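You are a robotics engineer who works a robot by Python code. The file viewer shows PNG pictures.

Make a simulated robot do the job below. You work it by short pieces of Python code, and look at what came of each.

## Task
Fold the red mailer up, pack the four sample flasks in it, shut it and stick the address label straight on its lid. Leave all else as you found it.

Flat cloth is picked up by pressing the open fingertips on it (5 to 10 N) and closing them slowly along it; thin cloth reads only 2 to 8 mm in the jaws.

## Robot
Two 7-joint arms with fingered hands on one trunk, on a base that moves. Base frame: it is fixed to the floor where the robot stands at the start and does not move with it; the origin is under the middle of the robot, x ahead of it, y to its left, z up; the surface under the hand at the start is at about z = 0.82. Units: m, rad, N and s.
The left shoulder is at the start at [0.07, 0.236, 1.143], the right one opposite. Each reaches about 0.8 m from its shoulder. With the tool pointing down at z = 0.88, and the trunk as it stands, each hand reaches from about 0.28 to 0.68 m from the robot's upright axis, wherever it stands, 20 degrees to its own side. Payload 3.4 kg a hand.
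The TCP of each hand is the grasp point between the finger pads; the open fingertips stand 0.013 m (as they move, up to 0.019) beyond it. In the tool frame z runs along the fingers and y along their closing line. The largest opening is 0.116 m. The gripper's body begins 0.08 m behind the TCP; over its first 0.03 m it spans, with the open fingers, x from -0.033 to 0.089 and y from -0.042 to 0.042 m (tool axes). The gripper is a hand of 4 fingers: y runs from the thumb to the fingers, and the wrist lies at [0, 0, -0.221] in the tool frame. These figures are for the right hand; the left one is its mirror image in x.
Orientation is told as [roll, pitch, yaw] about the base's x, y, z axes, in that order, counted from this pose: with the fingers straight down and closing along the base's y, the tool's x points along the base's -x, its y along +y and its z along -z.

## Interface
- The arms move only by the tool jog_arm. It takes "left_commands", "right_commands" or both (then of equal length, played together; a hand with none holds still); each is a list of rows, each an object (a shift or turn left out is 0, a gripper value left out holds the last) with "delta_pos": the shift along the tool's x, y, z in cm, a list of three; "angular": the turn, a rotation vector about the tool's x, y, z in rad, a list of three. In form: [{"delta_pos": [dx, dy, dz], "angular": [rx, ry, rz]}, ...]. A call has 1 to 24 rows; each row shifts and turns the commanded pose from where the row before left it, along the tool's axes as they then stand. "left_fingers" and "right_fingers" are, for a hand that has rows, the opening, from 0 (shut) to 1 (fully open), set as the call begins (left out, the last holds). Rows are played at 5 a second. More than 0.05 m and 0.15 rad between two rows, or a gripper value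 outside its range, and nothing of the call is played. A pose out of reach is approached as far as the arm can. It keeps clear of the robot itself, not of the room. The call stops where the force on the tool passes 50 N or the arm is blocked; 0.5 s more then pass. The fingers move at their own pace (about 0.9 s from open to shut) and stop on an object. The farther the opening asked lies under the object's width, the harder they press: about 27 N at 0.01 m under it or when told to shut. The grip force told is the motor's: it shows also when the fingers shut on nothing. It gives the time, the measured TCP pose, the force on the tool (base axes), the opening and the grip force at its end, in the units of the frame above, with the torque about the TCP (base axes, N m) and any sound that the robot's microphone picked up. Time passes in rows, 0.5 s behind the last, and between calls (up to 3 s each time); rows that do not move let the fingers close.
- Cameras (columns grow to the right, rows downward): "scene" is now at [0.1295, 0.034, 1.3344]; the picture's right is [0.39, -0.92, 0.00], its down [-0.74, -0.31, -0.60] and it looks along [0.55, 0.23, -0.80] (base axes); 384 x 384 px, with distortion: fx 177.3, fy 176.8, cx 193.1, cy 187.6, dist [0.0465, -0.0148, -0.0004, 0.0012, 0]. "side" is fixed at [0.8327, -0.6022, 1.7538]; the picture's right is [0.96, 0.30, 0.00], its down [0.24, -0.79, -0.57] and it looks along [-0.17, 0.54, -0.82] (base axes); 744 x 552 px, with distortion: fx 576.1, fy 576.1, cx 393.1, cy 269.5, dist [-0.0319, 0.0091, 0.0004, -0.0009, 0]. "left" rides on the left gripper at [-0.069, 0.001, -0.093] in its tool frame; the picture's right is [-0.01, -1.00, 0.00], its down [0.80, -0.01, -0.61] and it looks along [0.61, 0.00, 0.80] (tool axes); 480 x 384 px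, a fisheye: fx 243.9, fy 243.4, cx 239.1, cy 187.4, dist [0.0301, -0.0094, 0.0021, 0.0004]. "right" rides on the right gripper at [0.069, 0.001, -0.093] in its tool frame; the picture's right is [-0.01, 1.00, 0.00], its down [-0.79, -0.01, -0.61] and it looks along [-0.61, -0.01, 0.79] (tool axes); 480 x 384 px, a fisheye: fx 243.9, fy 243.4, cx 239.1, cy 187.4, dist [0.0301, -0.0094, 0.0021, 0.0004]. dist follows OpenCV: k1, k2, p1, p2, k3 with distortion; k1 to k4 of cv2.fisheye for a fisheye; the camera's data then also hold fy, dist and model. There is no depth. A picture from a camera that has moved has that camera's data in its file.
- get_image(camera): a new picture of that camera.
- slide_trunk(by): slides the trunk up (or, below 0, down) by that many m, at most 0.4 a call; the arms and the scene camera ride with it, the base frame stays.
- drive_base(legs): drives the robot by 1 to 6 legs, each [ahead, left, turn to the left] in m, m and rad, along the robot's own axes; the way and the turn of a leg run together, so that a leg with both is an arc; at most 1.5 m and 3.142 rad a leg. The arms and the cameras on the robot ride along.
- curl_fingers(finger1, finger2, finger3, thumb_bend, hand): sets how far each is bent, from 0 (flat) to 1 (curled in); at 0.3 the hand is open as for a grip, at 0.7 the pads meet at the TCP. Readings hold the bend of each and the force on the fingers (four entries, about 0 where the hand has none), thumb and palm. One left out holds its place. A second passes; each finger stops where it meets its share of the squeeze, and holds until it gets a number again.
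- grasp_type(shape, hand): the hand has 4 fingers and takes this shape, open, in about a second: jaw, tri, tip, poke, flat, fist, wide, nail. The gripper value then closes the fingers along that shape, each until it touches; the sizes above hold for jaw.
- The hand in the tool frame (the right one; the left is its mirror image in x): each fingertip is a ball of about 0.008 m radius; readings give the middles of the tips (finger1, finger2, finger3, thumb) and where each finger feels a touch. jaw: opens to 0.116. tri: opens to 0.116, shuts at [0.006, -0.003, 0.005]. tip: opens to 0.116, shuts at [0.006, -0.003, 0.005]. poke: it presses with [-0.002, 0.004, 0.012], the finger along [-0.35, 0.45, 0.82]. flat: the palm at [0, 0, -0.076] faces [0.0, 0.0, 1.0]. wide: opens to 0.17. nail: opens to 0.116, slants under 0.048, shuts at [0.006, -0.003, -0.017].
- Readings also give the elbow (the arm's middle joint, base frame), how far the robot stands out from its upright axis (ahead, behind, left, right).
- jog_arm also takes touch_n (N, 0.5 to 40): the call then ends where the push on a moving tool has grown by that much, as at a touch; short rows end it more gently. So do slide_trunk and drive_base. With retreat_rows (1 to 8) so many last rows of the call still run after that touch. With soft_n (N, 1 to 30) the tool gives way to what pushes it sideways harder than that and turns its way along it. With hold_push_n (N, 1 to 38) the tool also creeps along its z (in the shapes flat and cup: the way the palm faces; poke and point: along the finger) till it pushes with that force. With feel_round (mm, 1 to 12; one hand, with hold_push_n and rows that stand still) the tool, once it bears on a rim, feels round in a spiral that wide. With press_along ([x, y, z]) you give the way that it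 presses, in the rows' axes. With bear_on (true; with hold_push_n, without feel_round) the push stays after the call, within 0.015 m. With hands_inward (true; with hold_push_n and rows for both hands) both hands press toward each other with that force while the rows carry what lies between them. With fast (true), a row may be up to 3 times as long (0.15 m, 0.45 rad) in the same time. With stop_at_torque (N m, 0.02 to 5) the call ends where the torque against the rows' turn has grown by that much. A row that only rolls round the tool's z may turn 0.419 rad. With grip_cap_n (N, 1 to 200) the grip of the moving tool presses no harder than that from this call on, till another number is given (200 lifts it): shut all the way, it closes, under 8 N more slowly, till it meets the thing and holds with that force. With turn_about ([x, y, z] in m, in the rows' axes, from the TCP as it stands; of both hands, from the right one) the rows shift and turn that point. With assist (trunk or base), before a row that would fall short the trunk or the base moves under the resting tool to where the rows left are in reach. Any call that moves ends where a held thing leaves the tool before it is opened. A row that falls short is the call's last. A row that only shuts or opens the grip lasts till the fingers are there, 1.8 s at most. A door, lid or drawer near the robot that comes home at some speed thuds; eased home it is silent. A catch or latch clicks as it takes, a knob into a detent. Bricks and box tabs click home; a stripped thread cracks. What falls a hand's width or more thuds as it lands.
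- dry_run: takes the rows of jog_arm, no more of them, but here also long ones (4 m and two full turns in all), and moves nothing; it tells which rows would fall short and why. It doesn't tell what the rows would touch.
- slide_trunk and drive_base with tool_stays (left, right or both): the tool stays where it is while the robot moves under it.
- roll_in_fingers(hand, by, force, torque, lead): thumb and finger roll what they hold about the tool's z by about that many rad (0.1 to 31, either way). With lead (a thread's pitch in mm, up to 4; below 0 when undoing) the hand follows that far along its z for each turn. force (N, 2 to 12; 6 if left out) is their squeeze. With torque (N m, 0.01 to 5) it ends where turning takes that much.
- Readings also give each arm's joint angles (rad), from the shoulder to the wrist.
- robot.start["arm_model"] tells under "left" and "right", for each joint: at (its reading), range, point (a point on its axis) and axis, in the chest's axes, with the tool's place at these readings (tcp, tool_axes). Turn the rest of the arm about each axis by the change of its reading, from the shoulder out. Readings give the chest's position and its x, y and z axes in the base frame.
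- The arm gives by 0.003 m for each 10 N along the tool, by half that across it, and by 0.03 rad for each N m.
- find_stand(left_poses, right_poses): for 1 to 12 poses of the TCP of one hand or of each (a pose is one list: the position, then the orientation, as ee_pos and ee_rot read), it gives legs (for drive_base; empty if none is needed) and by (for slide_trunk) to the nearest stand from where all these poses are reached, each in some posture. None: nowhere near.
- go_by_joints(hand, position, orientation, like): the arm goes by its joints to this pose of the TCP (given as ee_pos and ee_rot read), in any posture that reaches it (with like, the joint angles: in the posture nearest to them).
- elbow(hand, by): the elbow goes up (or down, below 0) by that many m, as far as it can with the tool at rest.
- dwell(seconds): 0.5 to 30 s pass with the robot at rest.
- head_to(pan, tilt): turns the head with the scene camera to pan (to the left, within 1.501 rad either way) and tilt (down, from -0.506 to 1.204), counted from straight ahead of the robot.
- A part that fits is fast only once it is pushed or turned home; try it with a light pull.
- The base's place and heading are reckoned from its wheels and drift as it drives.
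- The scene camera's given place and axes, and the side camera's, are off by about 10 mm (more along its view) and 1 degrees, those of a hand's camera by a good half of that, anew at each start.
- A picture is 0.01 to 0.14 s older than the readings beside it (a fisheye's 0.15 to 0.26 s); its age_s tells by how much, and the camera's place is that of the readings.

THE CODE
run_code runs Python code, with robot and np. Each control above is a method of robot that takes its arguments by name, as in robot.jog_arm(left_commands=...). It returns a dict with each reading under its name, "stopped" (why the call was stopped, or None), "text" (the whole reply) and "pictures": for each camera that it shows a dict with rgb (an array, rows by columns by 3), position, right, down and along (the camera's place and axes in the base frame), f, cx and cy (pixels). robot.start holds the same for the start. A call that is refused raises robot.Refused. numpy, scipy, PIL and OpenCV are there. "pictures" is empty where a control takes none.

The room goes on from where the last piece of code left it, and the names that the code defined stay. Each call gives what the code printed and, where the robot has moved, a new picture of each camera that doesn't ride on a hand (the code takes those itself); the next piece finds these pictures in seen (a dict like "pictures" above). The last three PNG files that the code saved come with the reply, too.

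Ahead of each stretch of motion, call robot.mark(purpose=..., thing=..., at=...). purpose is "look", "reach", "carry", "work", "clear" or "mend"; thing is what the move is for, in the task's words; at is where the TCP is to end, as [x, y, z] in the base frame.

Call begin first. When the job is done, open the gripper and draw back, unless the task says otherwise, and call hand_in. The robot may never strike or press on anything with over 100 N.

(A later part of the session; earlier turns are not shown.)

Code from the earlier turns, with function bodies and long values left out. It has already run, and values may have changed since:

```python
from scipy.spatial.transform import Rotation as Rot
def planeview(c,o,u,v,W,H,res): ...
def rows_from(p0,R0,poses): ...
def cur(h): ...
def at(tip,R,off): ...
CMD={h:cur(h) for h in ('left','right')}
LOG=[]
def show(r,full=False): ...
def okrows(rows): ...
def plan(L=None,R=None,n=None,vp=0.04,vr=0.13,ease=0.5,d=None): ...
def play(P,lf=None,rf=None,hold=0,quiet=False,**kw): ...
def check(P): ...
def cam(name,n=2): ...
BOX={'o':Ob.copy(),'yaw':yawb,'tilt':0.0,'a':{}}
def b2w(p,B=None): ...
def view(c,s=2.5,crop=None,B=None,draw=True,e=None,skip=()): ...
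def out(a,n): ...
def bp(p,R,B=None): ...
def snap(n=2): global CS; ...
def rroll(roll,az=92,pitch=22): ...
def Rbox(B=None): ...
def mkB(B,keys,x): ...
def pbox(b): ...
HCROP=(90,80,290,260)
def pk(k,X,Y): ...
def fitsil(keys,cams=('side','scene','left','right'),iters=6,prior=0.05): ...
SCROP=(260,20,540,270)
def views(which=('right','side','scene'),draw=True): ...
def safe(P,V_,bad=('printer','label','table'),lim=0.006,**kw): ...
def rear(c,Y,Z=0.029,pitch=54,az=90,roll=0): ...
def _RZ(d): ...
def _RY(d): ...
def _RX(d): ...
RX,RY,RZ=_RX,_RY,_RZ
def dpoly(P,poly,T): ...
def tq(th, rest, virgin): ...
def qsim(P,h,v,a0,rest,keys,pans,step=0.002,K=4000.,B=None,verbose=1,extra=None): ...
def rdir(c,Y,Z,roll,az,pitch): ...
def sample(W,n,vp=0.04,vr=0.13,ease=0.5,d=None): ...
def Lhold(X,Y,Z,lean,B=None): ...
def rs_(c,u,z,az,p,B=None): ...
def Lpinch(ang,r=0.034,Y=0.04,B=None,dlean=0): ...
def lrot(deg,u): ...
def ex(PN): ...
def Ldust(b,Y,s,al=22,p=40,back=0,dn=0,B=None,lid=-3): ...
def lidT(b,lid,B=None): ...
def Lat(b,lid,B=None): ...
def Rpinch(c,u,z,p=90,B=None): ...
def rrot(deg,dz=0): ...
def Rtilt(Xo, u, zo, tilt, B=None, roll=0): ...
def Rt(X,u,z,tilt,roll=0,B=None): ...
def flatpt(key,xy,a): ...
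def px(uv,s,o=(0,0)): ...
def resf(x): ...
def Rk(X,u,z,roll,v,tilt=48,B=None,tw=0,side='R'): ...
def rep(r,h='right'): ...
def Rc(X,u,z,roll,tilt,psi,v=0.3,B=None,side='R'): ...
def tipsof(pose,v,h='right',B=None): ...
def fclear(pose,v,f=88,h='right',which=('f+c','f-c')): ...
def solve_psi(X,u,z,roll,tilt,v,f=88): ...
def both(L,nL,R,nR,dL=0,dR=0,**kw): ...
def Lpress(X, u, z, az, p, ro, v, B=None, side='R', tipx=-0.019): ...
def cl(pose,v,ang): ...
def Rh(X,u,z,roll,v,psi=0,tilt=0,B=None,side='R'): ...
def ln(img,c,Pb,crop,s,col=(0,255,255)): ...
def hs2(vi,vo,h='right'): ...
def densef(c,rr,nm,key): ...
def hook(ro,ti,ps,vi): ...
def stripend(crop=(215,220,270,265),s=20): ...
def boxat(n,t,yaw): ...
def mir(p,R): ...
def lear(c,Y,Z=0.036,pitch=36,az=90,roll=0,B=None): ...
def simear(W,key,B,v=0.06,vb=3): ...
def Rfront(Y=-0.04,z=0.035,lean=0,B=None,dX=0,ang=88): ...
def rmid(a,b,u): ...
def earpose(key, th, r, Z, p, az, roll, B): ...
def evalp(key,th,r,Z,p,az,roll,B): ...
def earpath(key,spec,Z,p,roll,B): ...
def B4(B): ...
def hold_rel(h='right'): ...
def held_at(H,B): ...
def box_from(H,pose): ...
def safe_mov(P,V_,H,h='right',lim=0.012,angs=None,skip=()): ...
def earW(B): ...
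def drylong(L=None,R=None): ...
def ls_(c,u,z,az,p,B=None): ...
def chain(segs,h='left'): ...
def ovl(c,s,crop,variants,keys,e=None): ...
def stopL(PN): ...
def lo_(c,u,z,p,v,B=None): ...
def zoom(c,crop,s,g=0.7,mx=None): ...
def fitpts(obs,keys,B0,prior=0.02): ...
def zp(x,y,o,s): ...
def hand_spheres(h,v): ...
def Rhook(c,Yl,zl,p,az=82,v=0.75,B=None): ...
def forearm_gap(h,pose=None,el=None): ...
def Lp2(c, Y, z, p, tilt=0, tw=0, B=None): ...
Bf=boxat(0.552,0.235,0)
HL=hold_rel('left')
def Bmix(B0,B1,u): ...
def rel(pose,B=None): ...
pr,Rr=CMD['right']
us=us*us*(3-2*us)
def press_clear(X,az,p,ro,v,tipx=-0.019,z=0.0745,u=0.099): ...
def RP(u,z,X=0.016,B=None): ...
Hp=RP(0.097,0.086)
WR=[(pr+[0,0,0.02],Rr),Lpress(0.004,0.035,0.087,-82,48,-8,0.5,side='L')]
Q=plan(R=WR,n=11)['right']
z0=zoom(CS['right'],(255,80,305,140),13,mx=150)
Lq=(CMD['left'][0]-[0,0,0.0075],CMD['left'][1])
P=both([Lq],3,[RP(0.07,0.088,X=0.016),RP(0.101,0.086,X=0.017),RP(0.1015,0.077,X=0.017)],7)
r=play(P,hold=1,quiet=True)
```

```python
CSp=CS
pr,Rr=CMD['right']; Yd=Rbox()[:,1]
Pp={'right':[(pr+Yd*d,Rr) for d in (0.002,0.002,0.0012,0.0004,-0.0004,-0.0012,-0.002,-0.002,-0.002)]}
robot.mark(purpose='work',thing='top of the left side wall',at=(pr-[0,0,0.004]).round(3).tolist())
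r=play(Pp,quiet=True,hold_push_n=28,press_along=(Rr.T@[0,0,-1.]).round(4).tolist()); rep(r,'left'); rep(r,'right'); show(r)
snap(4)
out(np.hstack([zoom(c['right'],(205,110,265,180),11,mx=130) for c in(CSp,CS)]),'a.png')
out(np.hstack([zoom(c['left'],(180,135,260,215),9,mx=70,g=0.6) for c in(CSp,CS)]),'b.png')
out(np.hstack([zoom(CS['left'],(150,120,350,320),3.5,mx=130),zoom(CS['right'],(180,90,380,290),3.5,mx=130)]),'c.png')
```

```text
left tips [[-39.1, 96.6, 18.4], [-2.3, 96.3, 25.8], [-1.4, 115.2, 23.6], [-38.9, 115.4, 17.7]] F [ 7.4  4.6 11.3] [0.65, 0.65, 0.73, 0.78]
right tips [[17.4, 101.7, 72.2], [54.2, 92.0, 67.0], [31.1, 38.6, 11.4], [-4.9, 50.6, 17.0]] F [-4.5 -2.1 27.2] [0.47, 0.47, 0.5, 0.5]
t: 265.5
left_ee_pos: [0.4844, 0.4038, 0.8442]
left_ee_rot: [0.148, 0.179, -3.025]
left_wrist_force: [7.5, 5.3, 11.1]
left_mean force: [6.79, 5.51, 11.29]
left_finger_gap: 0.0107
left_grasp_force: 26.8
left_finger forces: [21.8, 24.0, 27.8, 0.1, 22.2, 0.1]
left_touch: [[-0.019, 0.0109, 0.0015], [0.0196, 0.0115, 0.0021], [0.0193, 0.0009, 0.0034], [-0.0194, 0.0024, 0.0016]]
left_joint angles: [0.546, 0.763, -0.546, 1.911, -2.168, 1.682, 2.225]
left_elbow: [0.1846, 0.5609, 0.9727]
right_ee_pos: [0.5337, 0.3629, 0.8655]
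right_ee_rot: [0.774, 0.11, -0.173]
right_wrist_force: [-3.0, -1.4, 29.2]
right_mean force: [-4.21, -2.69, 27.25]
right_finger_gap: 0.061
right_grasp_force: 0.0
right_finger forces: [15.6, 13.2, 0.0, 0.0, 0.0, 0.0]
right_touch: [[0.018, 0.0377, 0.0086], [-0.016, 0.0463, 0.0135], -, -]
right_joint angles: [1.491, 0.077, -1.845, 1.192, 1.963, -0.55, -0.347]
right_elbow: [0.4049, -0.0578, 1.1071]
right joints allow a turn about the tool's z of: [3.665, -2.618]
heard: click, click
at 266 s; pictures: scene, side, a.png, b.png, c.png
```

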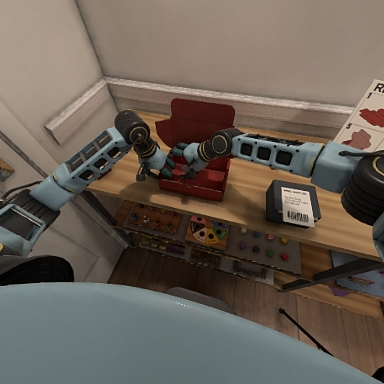

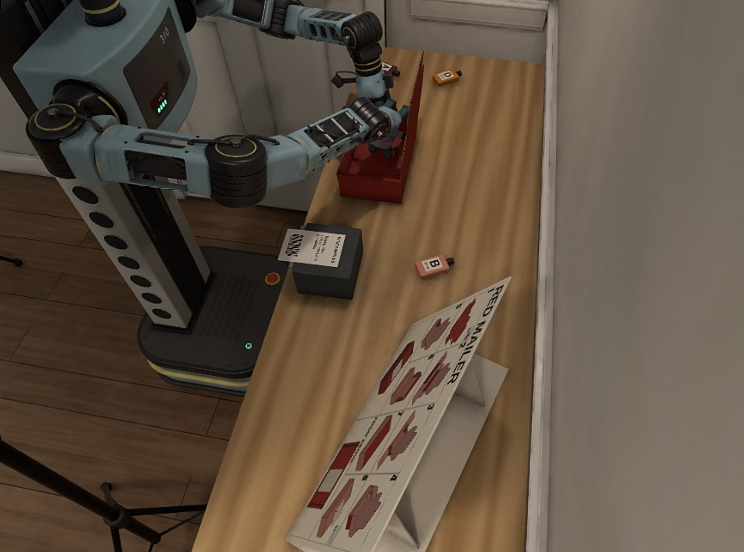

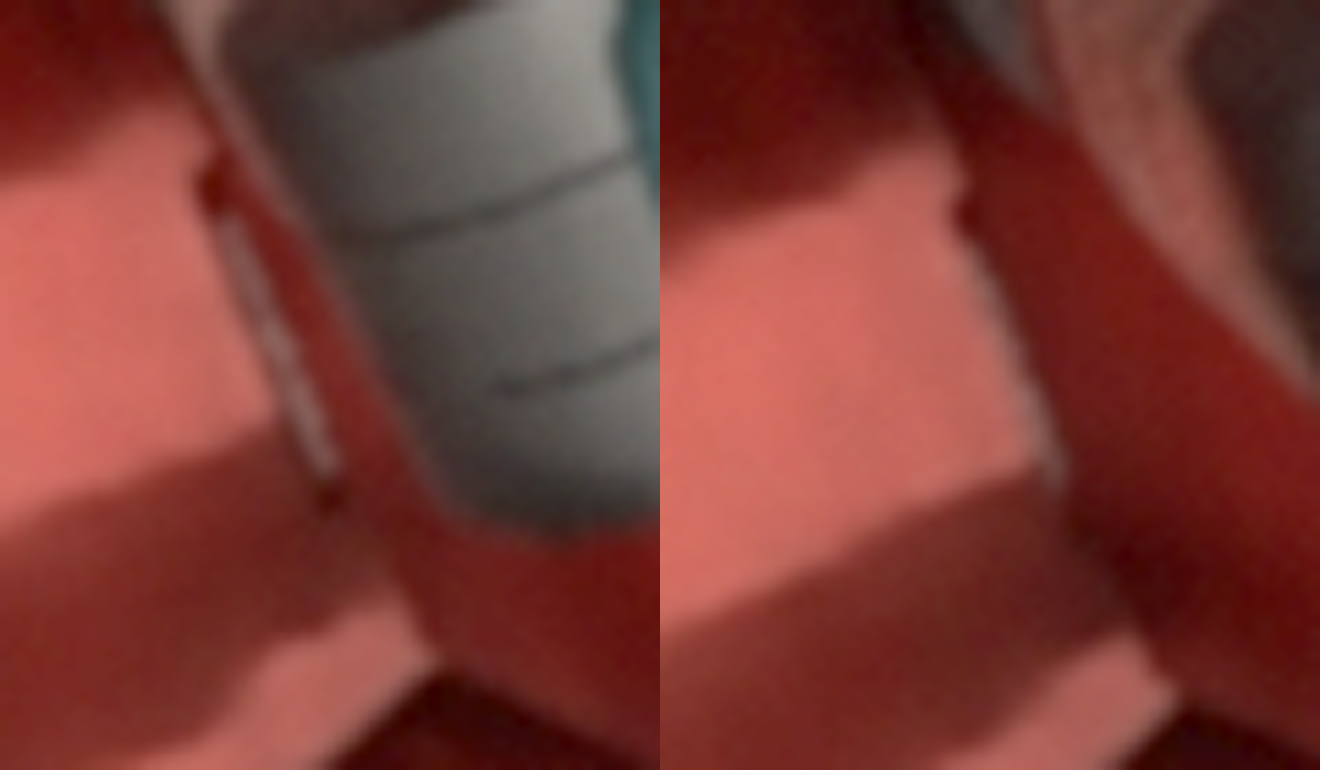

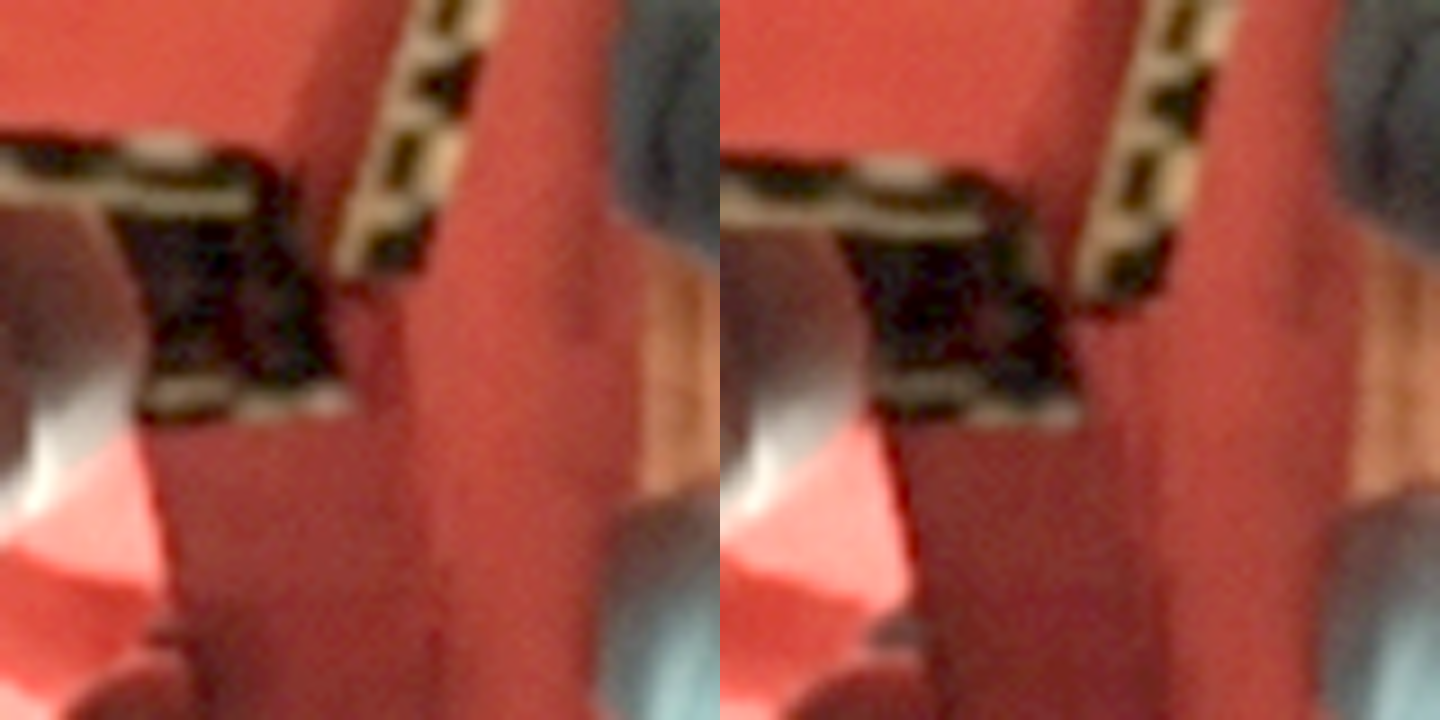

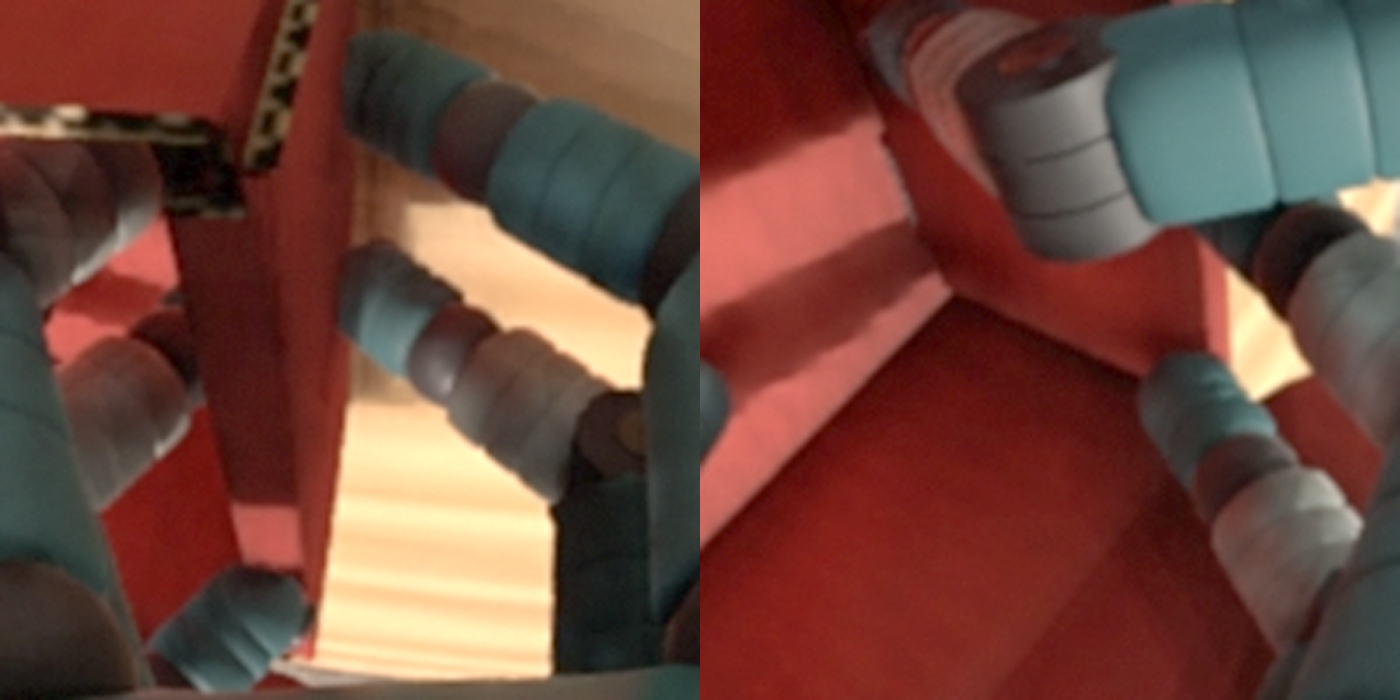

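```python
print([k for k in r if 'hear' in k]); print(len(LOG),LOG[0]['t'])
for l in LOG:
    for x in l['text'].split('\n'):
        if 'heard' in x or 'click' in x or 'thud' in x: print(l['t'],x)
print([l['t'] for l in LOG if 150<l['t']<200])
```

```text
['heard']
119 6.8
265.5 heard: click, click
[151.3, 154.7, 156.3, 161.1, 163.5, 165.2, 167.4, 168.5, 170.3, 171.9, 173.9, 178.5, 179.6, 181.2, 182.7, 187.2, 188.8, 191.1, 192.2, 192.9, 193.9, 196.6]
at 266 s; pictures: none, as the robot has not moved
```

```python
pm,Rm=cur('right'); CMD['right']=(pm-[0,0,0.0067],Rr)
def Rp2(c,Y,z,p,tilt=0,B=None):
    R=RY(-tilt)@rroll(0,90,min(p,89.9)); return bp(*at([c,-Y,z],R,[0,0,0.005]),B)
def LP(u,z,X=0.016,B=None,az=-80,ro=-10): return Lpress(X,u,z,az,48,ro,0.5,B=B,side='R')
pr,Rr=CMD['right']; pl,Rl=CMD['left']
WR=[(pr+Rbox()@[0,-0.006,0.028],Rr),(pr+Rbox()@[-0.008,-0.06,0.055],rmid(Rr,Rp2(0,0,0,81,10)[1],0.3)),Rp2(-0.018,0.09,0.096,77,8),Rp2(-0.021,0.105,0.085,81,10)]
WL=[(pl+Rbox()@[0,0.003,0.04],Rl),(pl+Rbox()@[0,0.0,0.078],Rl),LP(-0.03,0.135,X=-0.012,az=-86,ro=-4),LP(0.0,0.11,X=-0.002,az=-83,ro=-8)]
P=both(WL,11,WR,11,dL=1)
safe(P,{'left':[0.2,0.35,0.5],'right':0.5},skip=('efL','ebL'),show=0.008); check(P)
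```

```text
{'l table:f+ctip': (0.0047, 0), 'l table:f-cmid': (0.0044, 0), 'l table:f-ctip': (-0.0013, 0), 'l table:f-otip': (0.0053, 0), 'l base:f+ctip': (0.0022, 0), 'l oL:f+ctip': (0.0076, 0), 'l oL:f+otip': (0.0078, 0), 'l iL:f+cmid': (0.0057, 0), 'l iL:f+ctip': (0.0018, 0), 'l iL:f+omid': (0.0059, 0), 'l iL:f+otip': (0.002, 0), 'r lid:f+omid': (0.007, 0), 'r lid:f+otip': (0.0076, 0), 'r oL:f+ctip': (0.004, 0), 'r sL:f+ctip': (0.0014, 0), 'r sL:f+otip': (0.0058, 0), 'r iL:f+ctip': (0.0014, 0), 'r iL:f+otip': (0.0058, 0), 'hands': (0.0018, 3, 'f+omid', 'f+cmid'), 'r sR:f-ctip': (0.0076, 7), 'r iR:f-ctip': (0.0076, 7), 'l sL:f-omid': (-0.0012, 11), 'l iL:f-omid': (-0.0012, 11), 'l oL:f-omid': (0.0005, 11), 'l sL:f-cmid': (0.0049, 11), 'l iL:f-cmid': (0.0049, 11)}
12 rows: every row is in reach
at 266 s; pictures: scene, side
```

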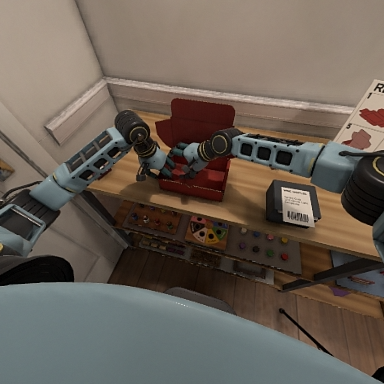

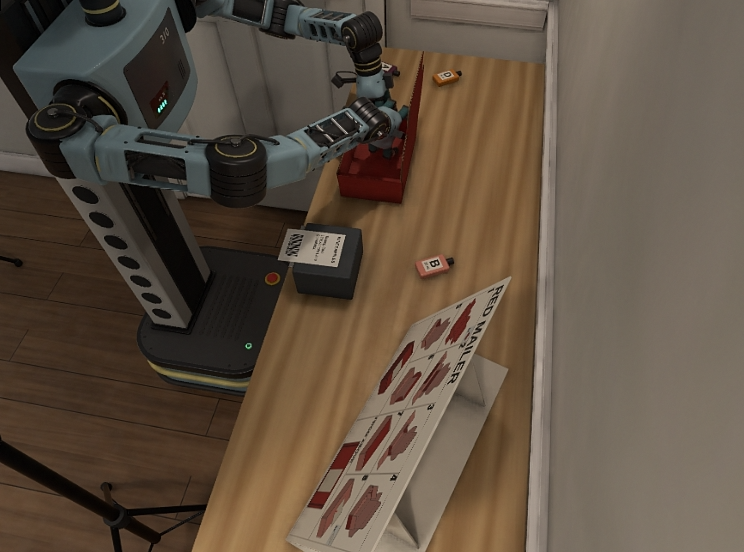

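```python
WR=[(pr+Rbox()@[0,-0.006,0.024],Rr),(pr+Rbox()@[-0.003,-0.06,0.05],rmid(Rr,Rp2(0,0,0,81,10)[1],0.2)),Rp2(-0.018,0.085,0.10,76,8),Rp2(-0.021,0.105,0.088,81,10)]
WL=[(pl+Rbox()@[0,0.003,0.04],Rl),(pl+Rbox()@[0,0.0,0.078],Rl),LP(-0.035,0.138,X=-0.016,az=-86,ro=-4),LP(-0.005,0.125,X=-0.004,az=-83,ro=-8)]
P=both(WL,10,WR,11,dL=2)
safe(P,{'left':[0.2,0.3],'right':0.5},skip=('efL','ebL'),show=0.008)
robot.mark(purpose='reach',thing='right side wall of the red mailer',at=WR[-1][0].round(3).tolist())
r=play(P,lf=0.3,quiet=True); rep(r,'left'); rep(r,'right'); show(r)
print('off',[((cur(h)[0]-CMD[h][0])*1000).round(1) for h in CMD],[round(np.degrees(Rot.from_matrix(cur(h)[1].T@CMD[h][1]).magnitude()),1) for h in CMD])
snap(4); fitsil(['x','y','yaw','b','lid'])
out(np.hstack([view(CS['side'],3,SCROP),view(CS['scene'],750/180,HCROP)[:750]]),'a.png')
out(np.hstack([view(CS['left'],1.8,e=None),view(CS['right'],1.8)]),'b.png')
out(np.hstack([zoom(CS['left'],(120,60,320,260),3.5,mx=130),zoom(CS['right'],(140,60,340,260),3.5,mx=130)]),'c.png')
```

```text
{'l table:f+ctip': (0.0047, 0), 'l table:f-cmid': (0.0038, 1), 'l table:f-ctip': (-0.0022, 1), 'l table:f-otip': (0.0044, 1), 'l base:f+ctip': (0.0022, 0), 'l oL:f+ctip': (0.0076, 0), 'l oL:f+otip': (0.0078, 0), 'l iL:f+cmid': (0.0057, 0), 'l iL:f+ctip': (0.0018, 0), 'l iL:f+omid': (0.0059, 0), 'l iL:f+otip': (0.002, 0), 'r lid:f+omid': (0.0072, 0), 'r lid:f+otip': (0.0079, 0), 'r oL:f+ctip': (0.0048, 0), 'r sL:f+ctip': (0.0019, 0), 'r sL:f+otip': (0.0068, 0), 'r iL:f+ctip': (0.0019, 0), 'r iL:f+otip': (0.0068, 0), 'hands': (0.0073, 2, 'f+oprox', 'f+ctip'), 'l sL:f+ctip': (0.0058, 3), 'l sL:f+otip': (0.0049, 3)}
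left tips [[-6.0, 11.5, 117.0], [30.7, 20.1, 113.9], [19.7, 56.4, 80.5], [-17.7, 49.3, 82.9]] F [0.2 0.2 0.6] [0.58, 0.58, 0.58, 0.59]
right tips [[-41.7, -68.6, 83.0], [-3.9, -69.8, 89.3], [-2.0, -143.3, 77.6], [-39.8, -141.9, 71.6]] F [0.  0.4 0.3] [0.5, 0.5, 0.5, 0.5]
t: 269.4
left_ee_pos: [0.5205, 0.3332, 0.9241]
left_ee_rot: [0.722, -0.095, -2.794]
left_wrist_force: [0.2, 0.2, 0.6]
left_finger_gap: 0.0337
left_grasp_force: 0.1
left_finger forces: [0.1, 0.0, 0.0, 0.1, 0.0, 0.0]
left_joint angles: [0.651, 0.675, -0.426, 1.709, -1.663, 1.559, 2.428]
left_elbow: [0.2099, 0.5483, 0.9774]
right_ee_pos: [0.5097, 0.1861, 0.9072]
right_ee_rot: [0.161, -0.174, 0.128]
right_wrist_force: [0.0, 0.4, 0.3]
right_finger_gap: 0.058
right_grasp_force: 0.2
right_finger forces: [0.1, 0.0, 0.0, 0.0, 0.1, 0.0]
right_joint angles: [1.967, 0.319, -2.051, 1.728, 1.775, -0.983, -0.274]
right_elbow: [0.3899, -0.1282, 1.2259]
left joints allow a turn about the tool's z of: [5.411, -0.524]
right joints allow a turn about the tool's z of: [3.665, -2.618]
off [array([ 0.8, -0.9, -0.1]), array([-0.9, -0.9, -7.5])] [np.float64(0.4), np.float64(0.3)]
box n,t [0.5517 0.2299] dz 0.0005 yaw rel 0.2 tilt 0.0 roll 0.0 {'f': 87.3, 'efL': 90.0, 'efR': 90.0, 'b': 87.4, 'lid': -0.4, 'ebR': 90.0, 'tuck': 0.0, 'oR': 90.0, 'sR': 90.0, 'iR': 180.0, 'dL': 0.0, 'oL': 90.0, 'ebL': 90.0, 'sL': 90.0, 'iL': 180.0}
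{'side': 119, 'scene': 129, 'left': 125, 'right': 87} rms 1.15
at 269 s; pictures: scene, side, a.png, b.png, c.png
```

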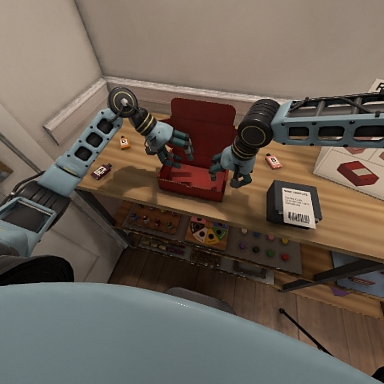

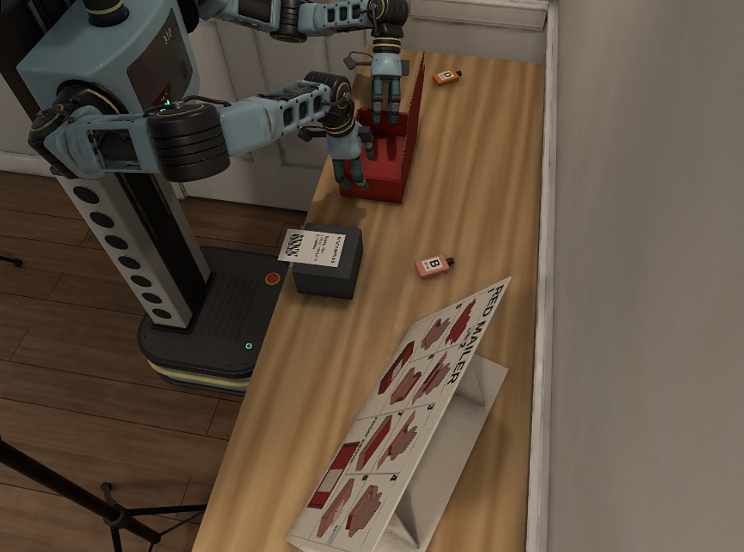

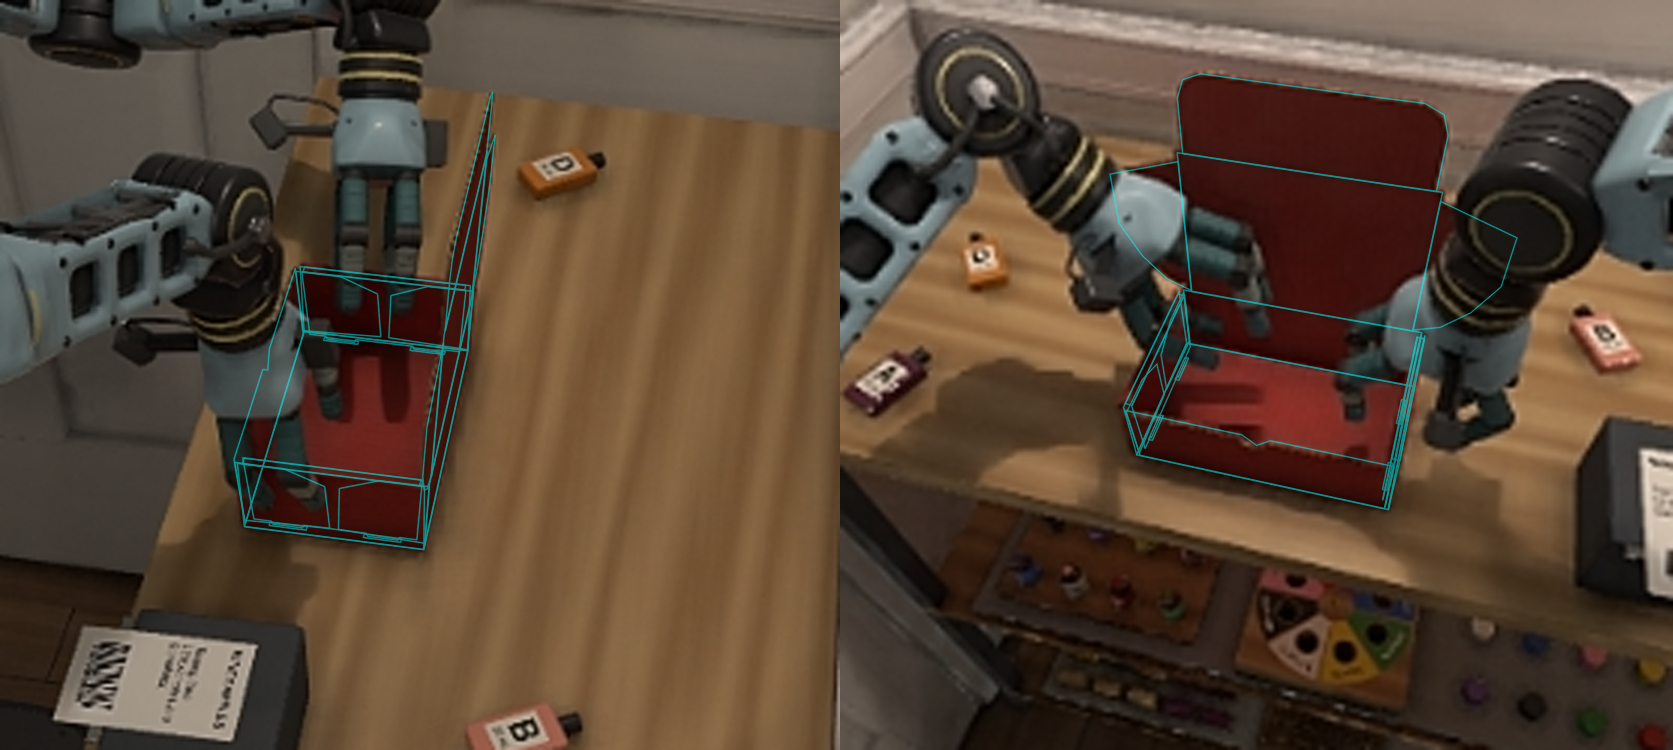

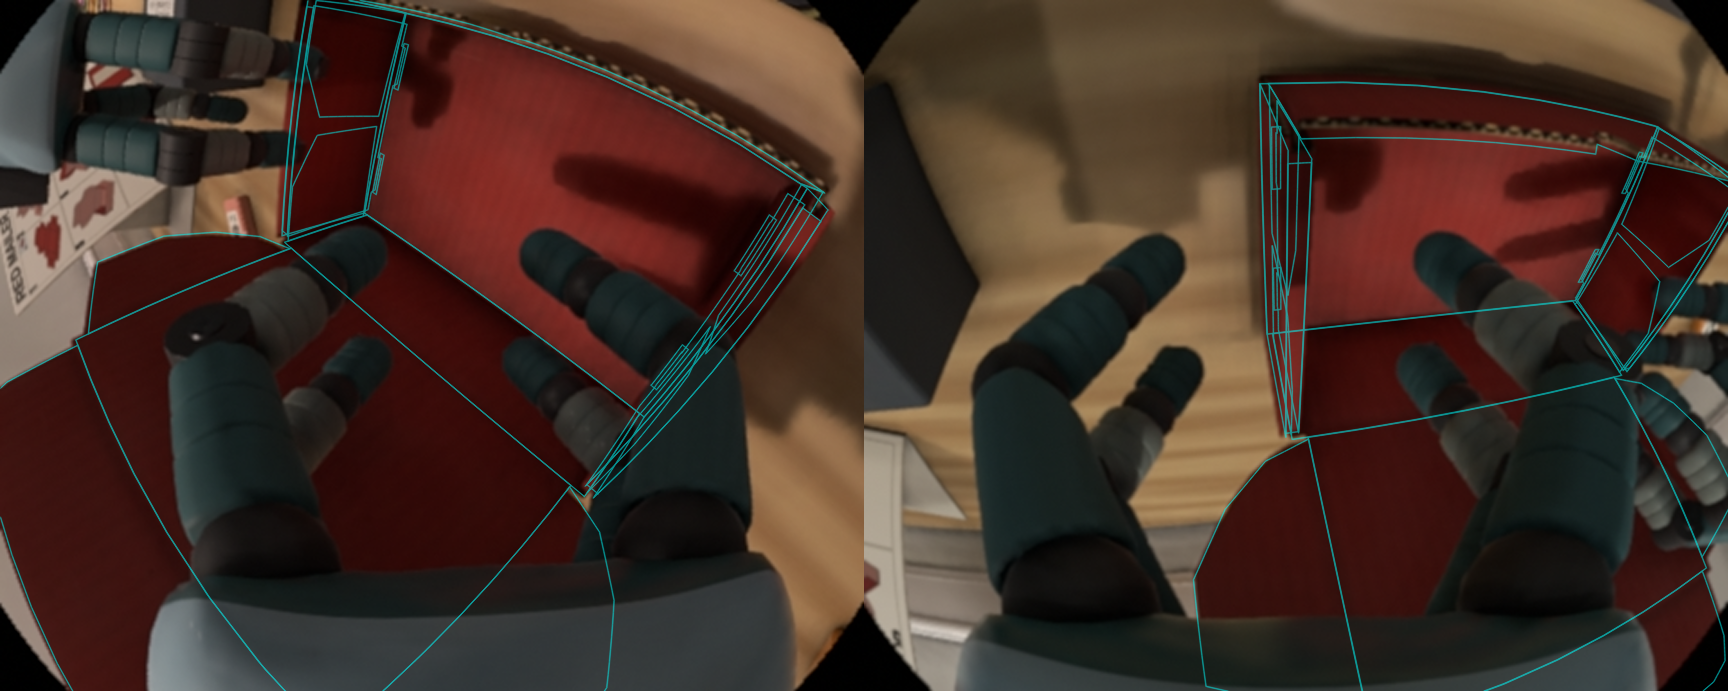

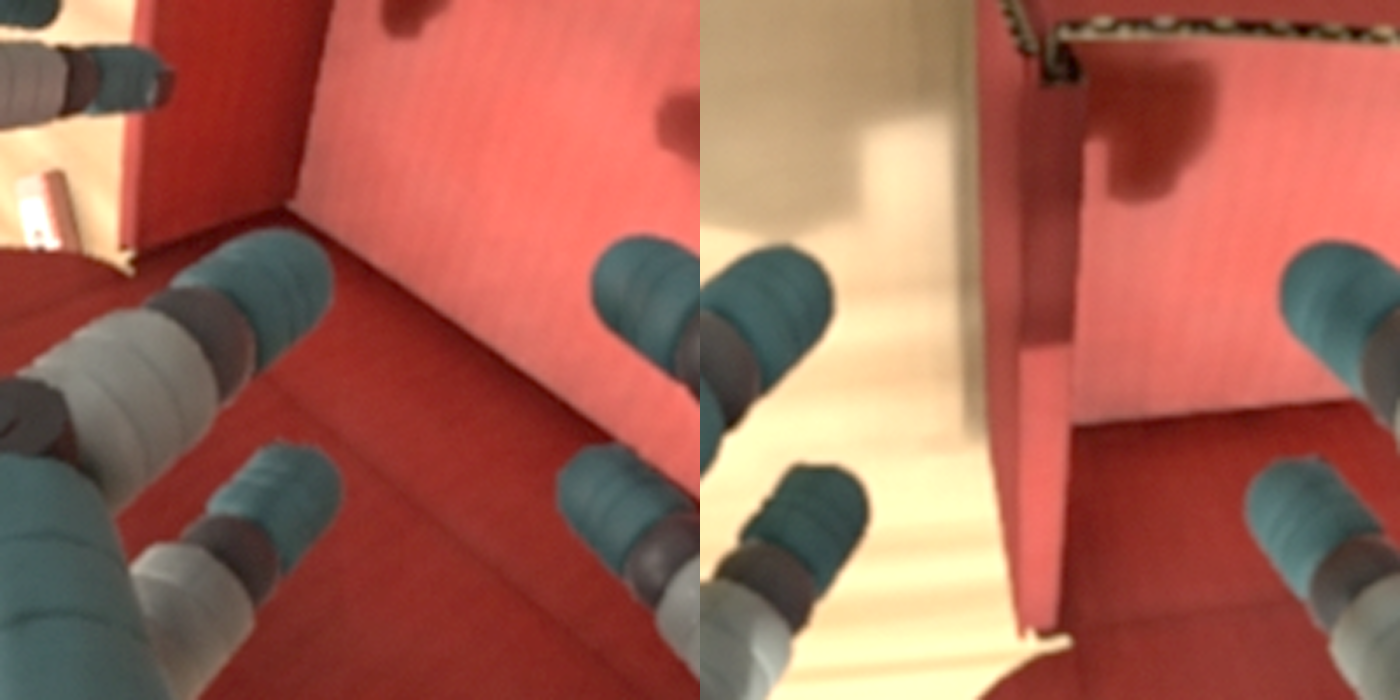

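```python
CMD['right']=(cur('right')[0]-[0,0,0.001],CMD['right'][1])
CS['right']=cam('right',10); CS['left']=cam('left',10)
def wallview(c,side,res=0.00015,mx=110):
    s=1 if side=='L' else -1
    im=planeview(c,b2w([-0.07,s*0.101,0.018]),Rbox()[:,0],[0,0,-1],int(0.14/res),int(0.03/res),res).astype(float)
    return (np.clip(im/mx,0,1)**0.7*255).astype(np.uint8)
out(np.vstack([wallview(CS['left'],'R'),wallview(CS['right'],'L'),wallview(CS['scene'],'L',mx=180),wallview(CS['side'],'L',mx=150)]),'a.png')
out(np.hstack([zoom(CS['left'],(190,10,250,120),8,mx=110),zoom(CS['right'],(385,70,445,180),8,mx=110)]),'b.png')
```

```text
at 269 s; pictures: a.png, b.png
```

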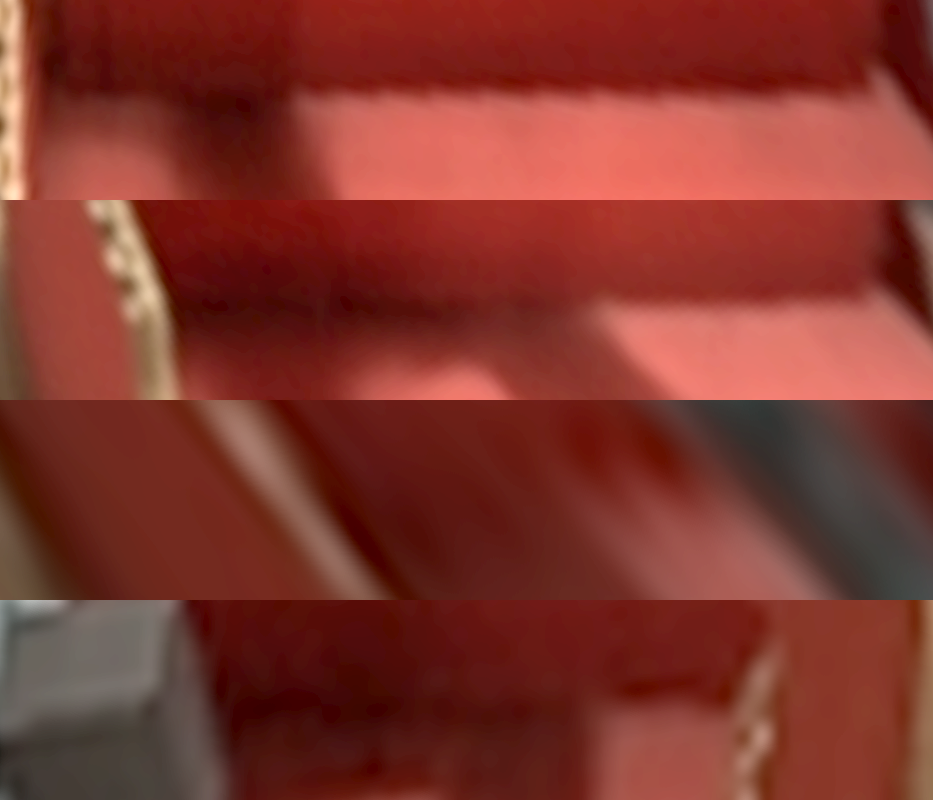

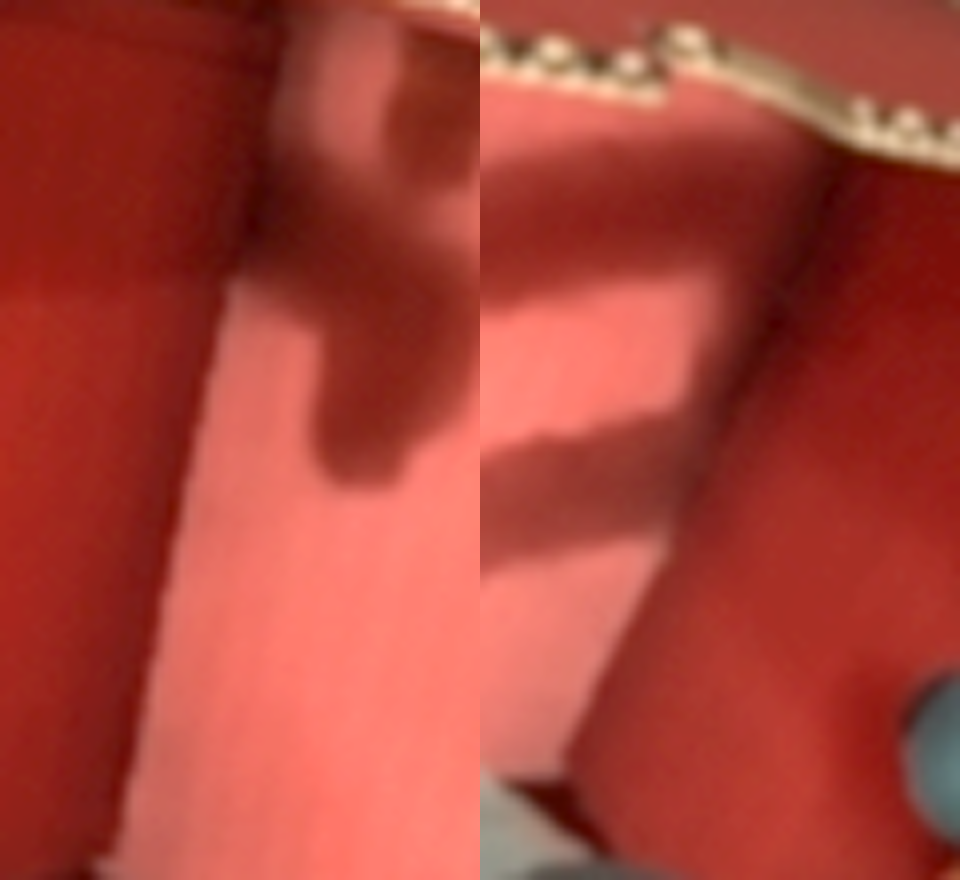

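```python
G=Rp2(-0.021,0.1047,0.020,81,10)
P=both([LP(0.02,0.10,X=0.003,az=-82,ro=-8),LP(0.035,0.087,X=0.005,az=-82,ro=-8)],6,[G],6)
safe(P,{'left':0.5,'right':0.5},skip=('efL','ebL','efR','ebR'),show=0.008); check(P)
r=play(P,lf=0.5,quiet=True); rep(r,'left'); rep(r,'right'); print([l for l in r['text'].split('\n') if 'reach' in l or 'heard' in l],r['stopped'])
robot.mark(purpose='work',thing='right inner wall of the red mailer',at=G[0].round(3).tolist())
r=play({'right':[G]},rf=0.0,quiet=True); rep(r,'right'); show(r)
snap(4); fitsil(['x','y','yaw','b','lid'])
out(np.hstack([view(CS['left'],1.8,e=None),view(CS['right'],1.8)]),'b.png')
out(np.hstack([zoom(CS['right'],(220,135,300,215),9,mx=70,g=0.6)[:,::-1],zoom(CSp['left'],(180,135,260,215),9,mx=70,g=0.6)]),'a.png')
out(np.hstack([zoom(CS['left'],(120,0,320,200),3.5,mx=130),zoom(CS['left'],(175,80,225,140),11.67,mx=130)[:700]]),'c.png')
```

```text
{'l sL:f-omid': (0.0035, 1), 'l iL:f-omid': (0.0035, 1), 'hands': (0.013, 5, 'f+ctip', 'f+omid'), 'l oL:f-omid': (0.0067, 1), 'r table:f-ctip': (0.0035, 5), 'r f:f+cprox': (0.0078, 5)}
6 rows: every row is in reach
left tips [[5.4, -35.7, 87.1], [42.2, -26.6, 83.2], [24.4, 25.7, 36.1], [-11.4, 16.3, 39.5]] F [-0.4  1.7  0.6] [0.5, 0.5, 0.5, 0.51]
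right tips [[-40.6, -65.7, 22.2], [-2.8, -66.8, 28.5], [-0.7, -140.4, 16.8], [-38.5, -139.0, 10.8]] F [0.7 0.  0.1] [0.5, 0.5, 0.5, 0.5]
[] None
right tips [[-39.8, -92.5, 19.0], [-2.1, -92.9, 25.6], [-1.9, -110.5, 23.2], [-39.1, -112.0, 16.9]] F [-0.1 -0.  -0. ] [0.68, 0.68, 0.7, 0.69]
t: 273.5
left_ee_pos: [0.535, 0.295, 0.8866]
left_ee_rot: [0.724, -0.095, -2.778]
left_wrist_force: [0.1, 0.8, 0.3]
left_mean force: [0.06, -0.09, -0.08]
left_finger_gap: 0.0572
left_grasp_force: 0.2
left_finger forces: [0.0, 0.1, 0.0, 0.0, 0.0, 0.0]
left_joint angles: [0.628, 0.586, -0.518, 1.66, -1.766, 1.452, 2.429]
left_elbow: [0.2159, 0.5287, 0.9667]
right_ee_pos: [0.5115, 0.1892, 0.8463]
right_ee_rot: [0.159, -0.174, 0.128]
right_wrist_force: [0.9, 0.4, -0.1]
right_mean force: [-0.11, -0.04, -0.03]
right_finger_gap: 0.0057
right_grasp_force: 26.9
right_finger forces: [22.2, 22.3, 22.6, 0.0, 22.1, 0.0]
right_touch: [[0.0189, 0.0072, 0.0039], [-0.0184, 0.0059, 0.0033], [-0.0184, -0.004, 0.006], [0.019, -0.0033, 0.0039]]
right_joint angles: [1.841, 0.267, -2.122, 1.679, 1.651, -0.881, -0.222]
right_elbow: [0.3996, -0.1158, 1.2004]
right joints allow a turn about the tool's z of: [3.491, -2.793]
box n,t [0.5525 0.2336] dz 0.0005 yaw rel -0.4 tilt 0.0 roll 0.0 {'f': 87.3, 'efL': 90.0, 'efR': 90.0, 'b': 89.1, 'lid': -3.4, 'ebR': 90.0, 'tuck': 0.0, 'oR': 90.0, 'sR': 90.0, 'iR': 180.0, 'dL': 0.0, 'oL': 90.0, 'ebL': 90.0, 'sL': 90.0, 'iL': 180.0}
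{'side': 92, 'scene': 79, 'left': 56, 'right': 67} rms 1.16
at 273 s; pictures: scene, side, b.png, a.png, c.png
```

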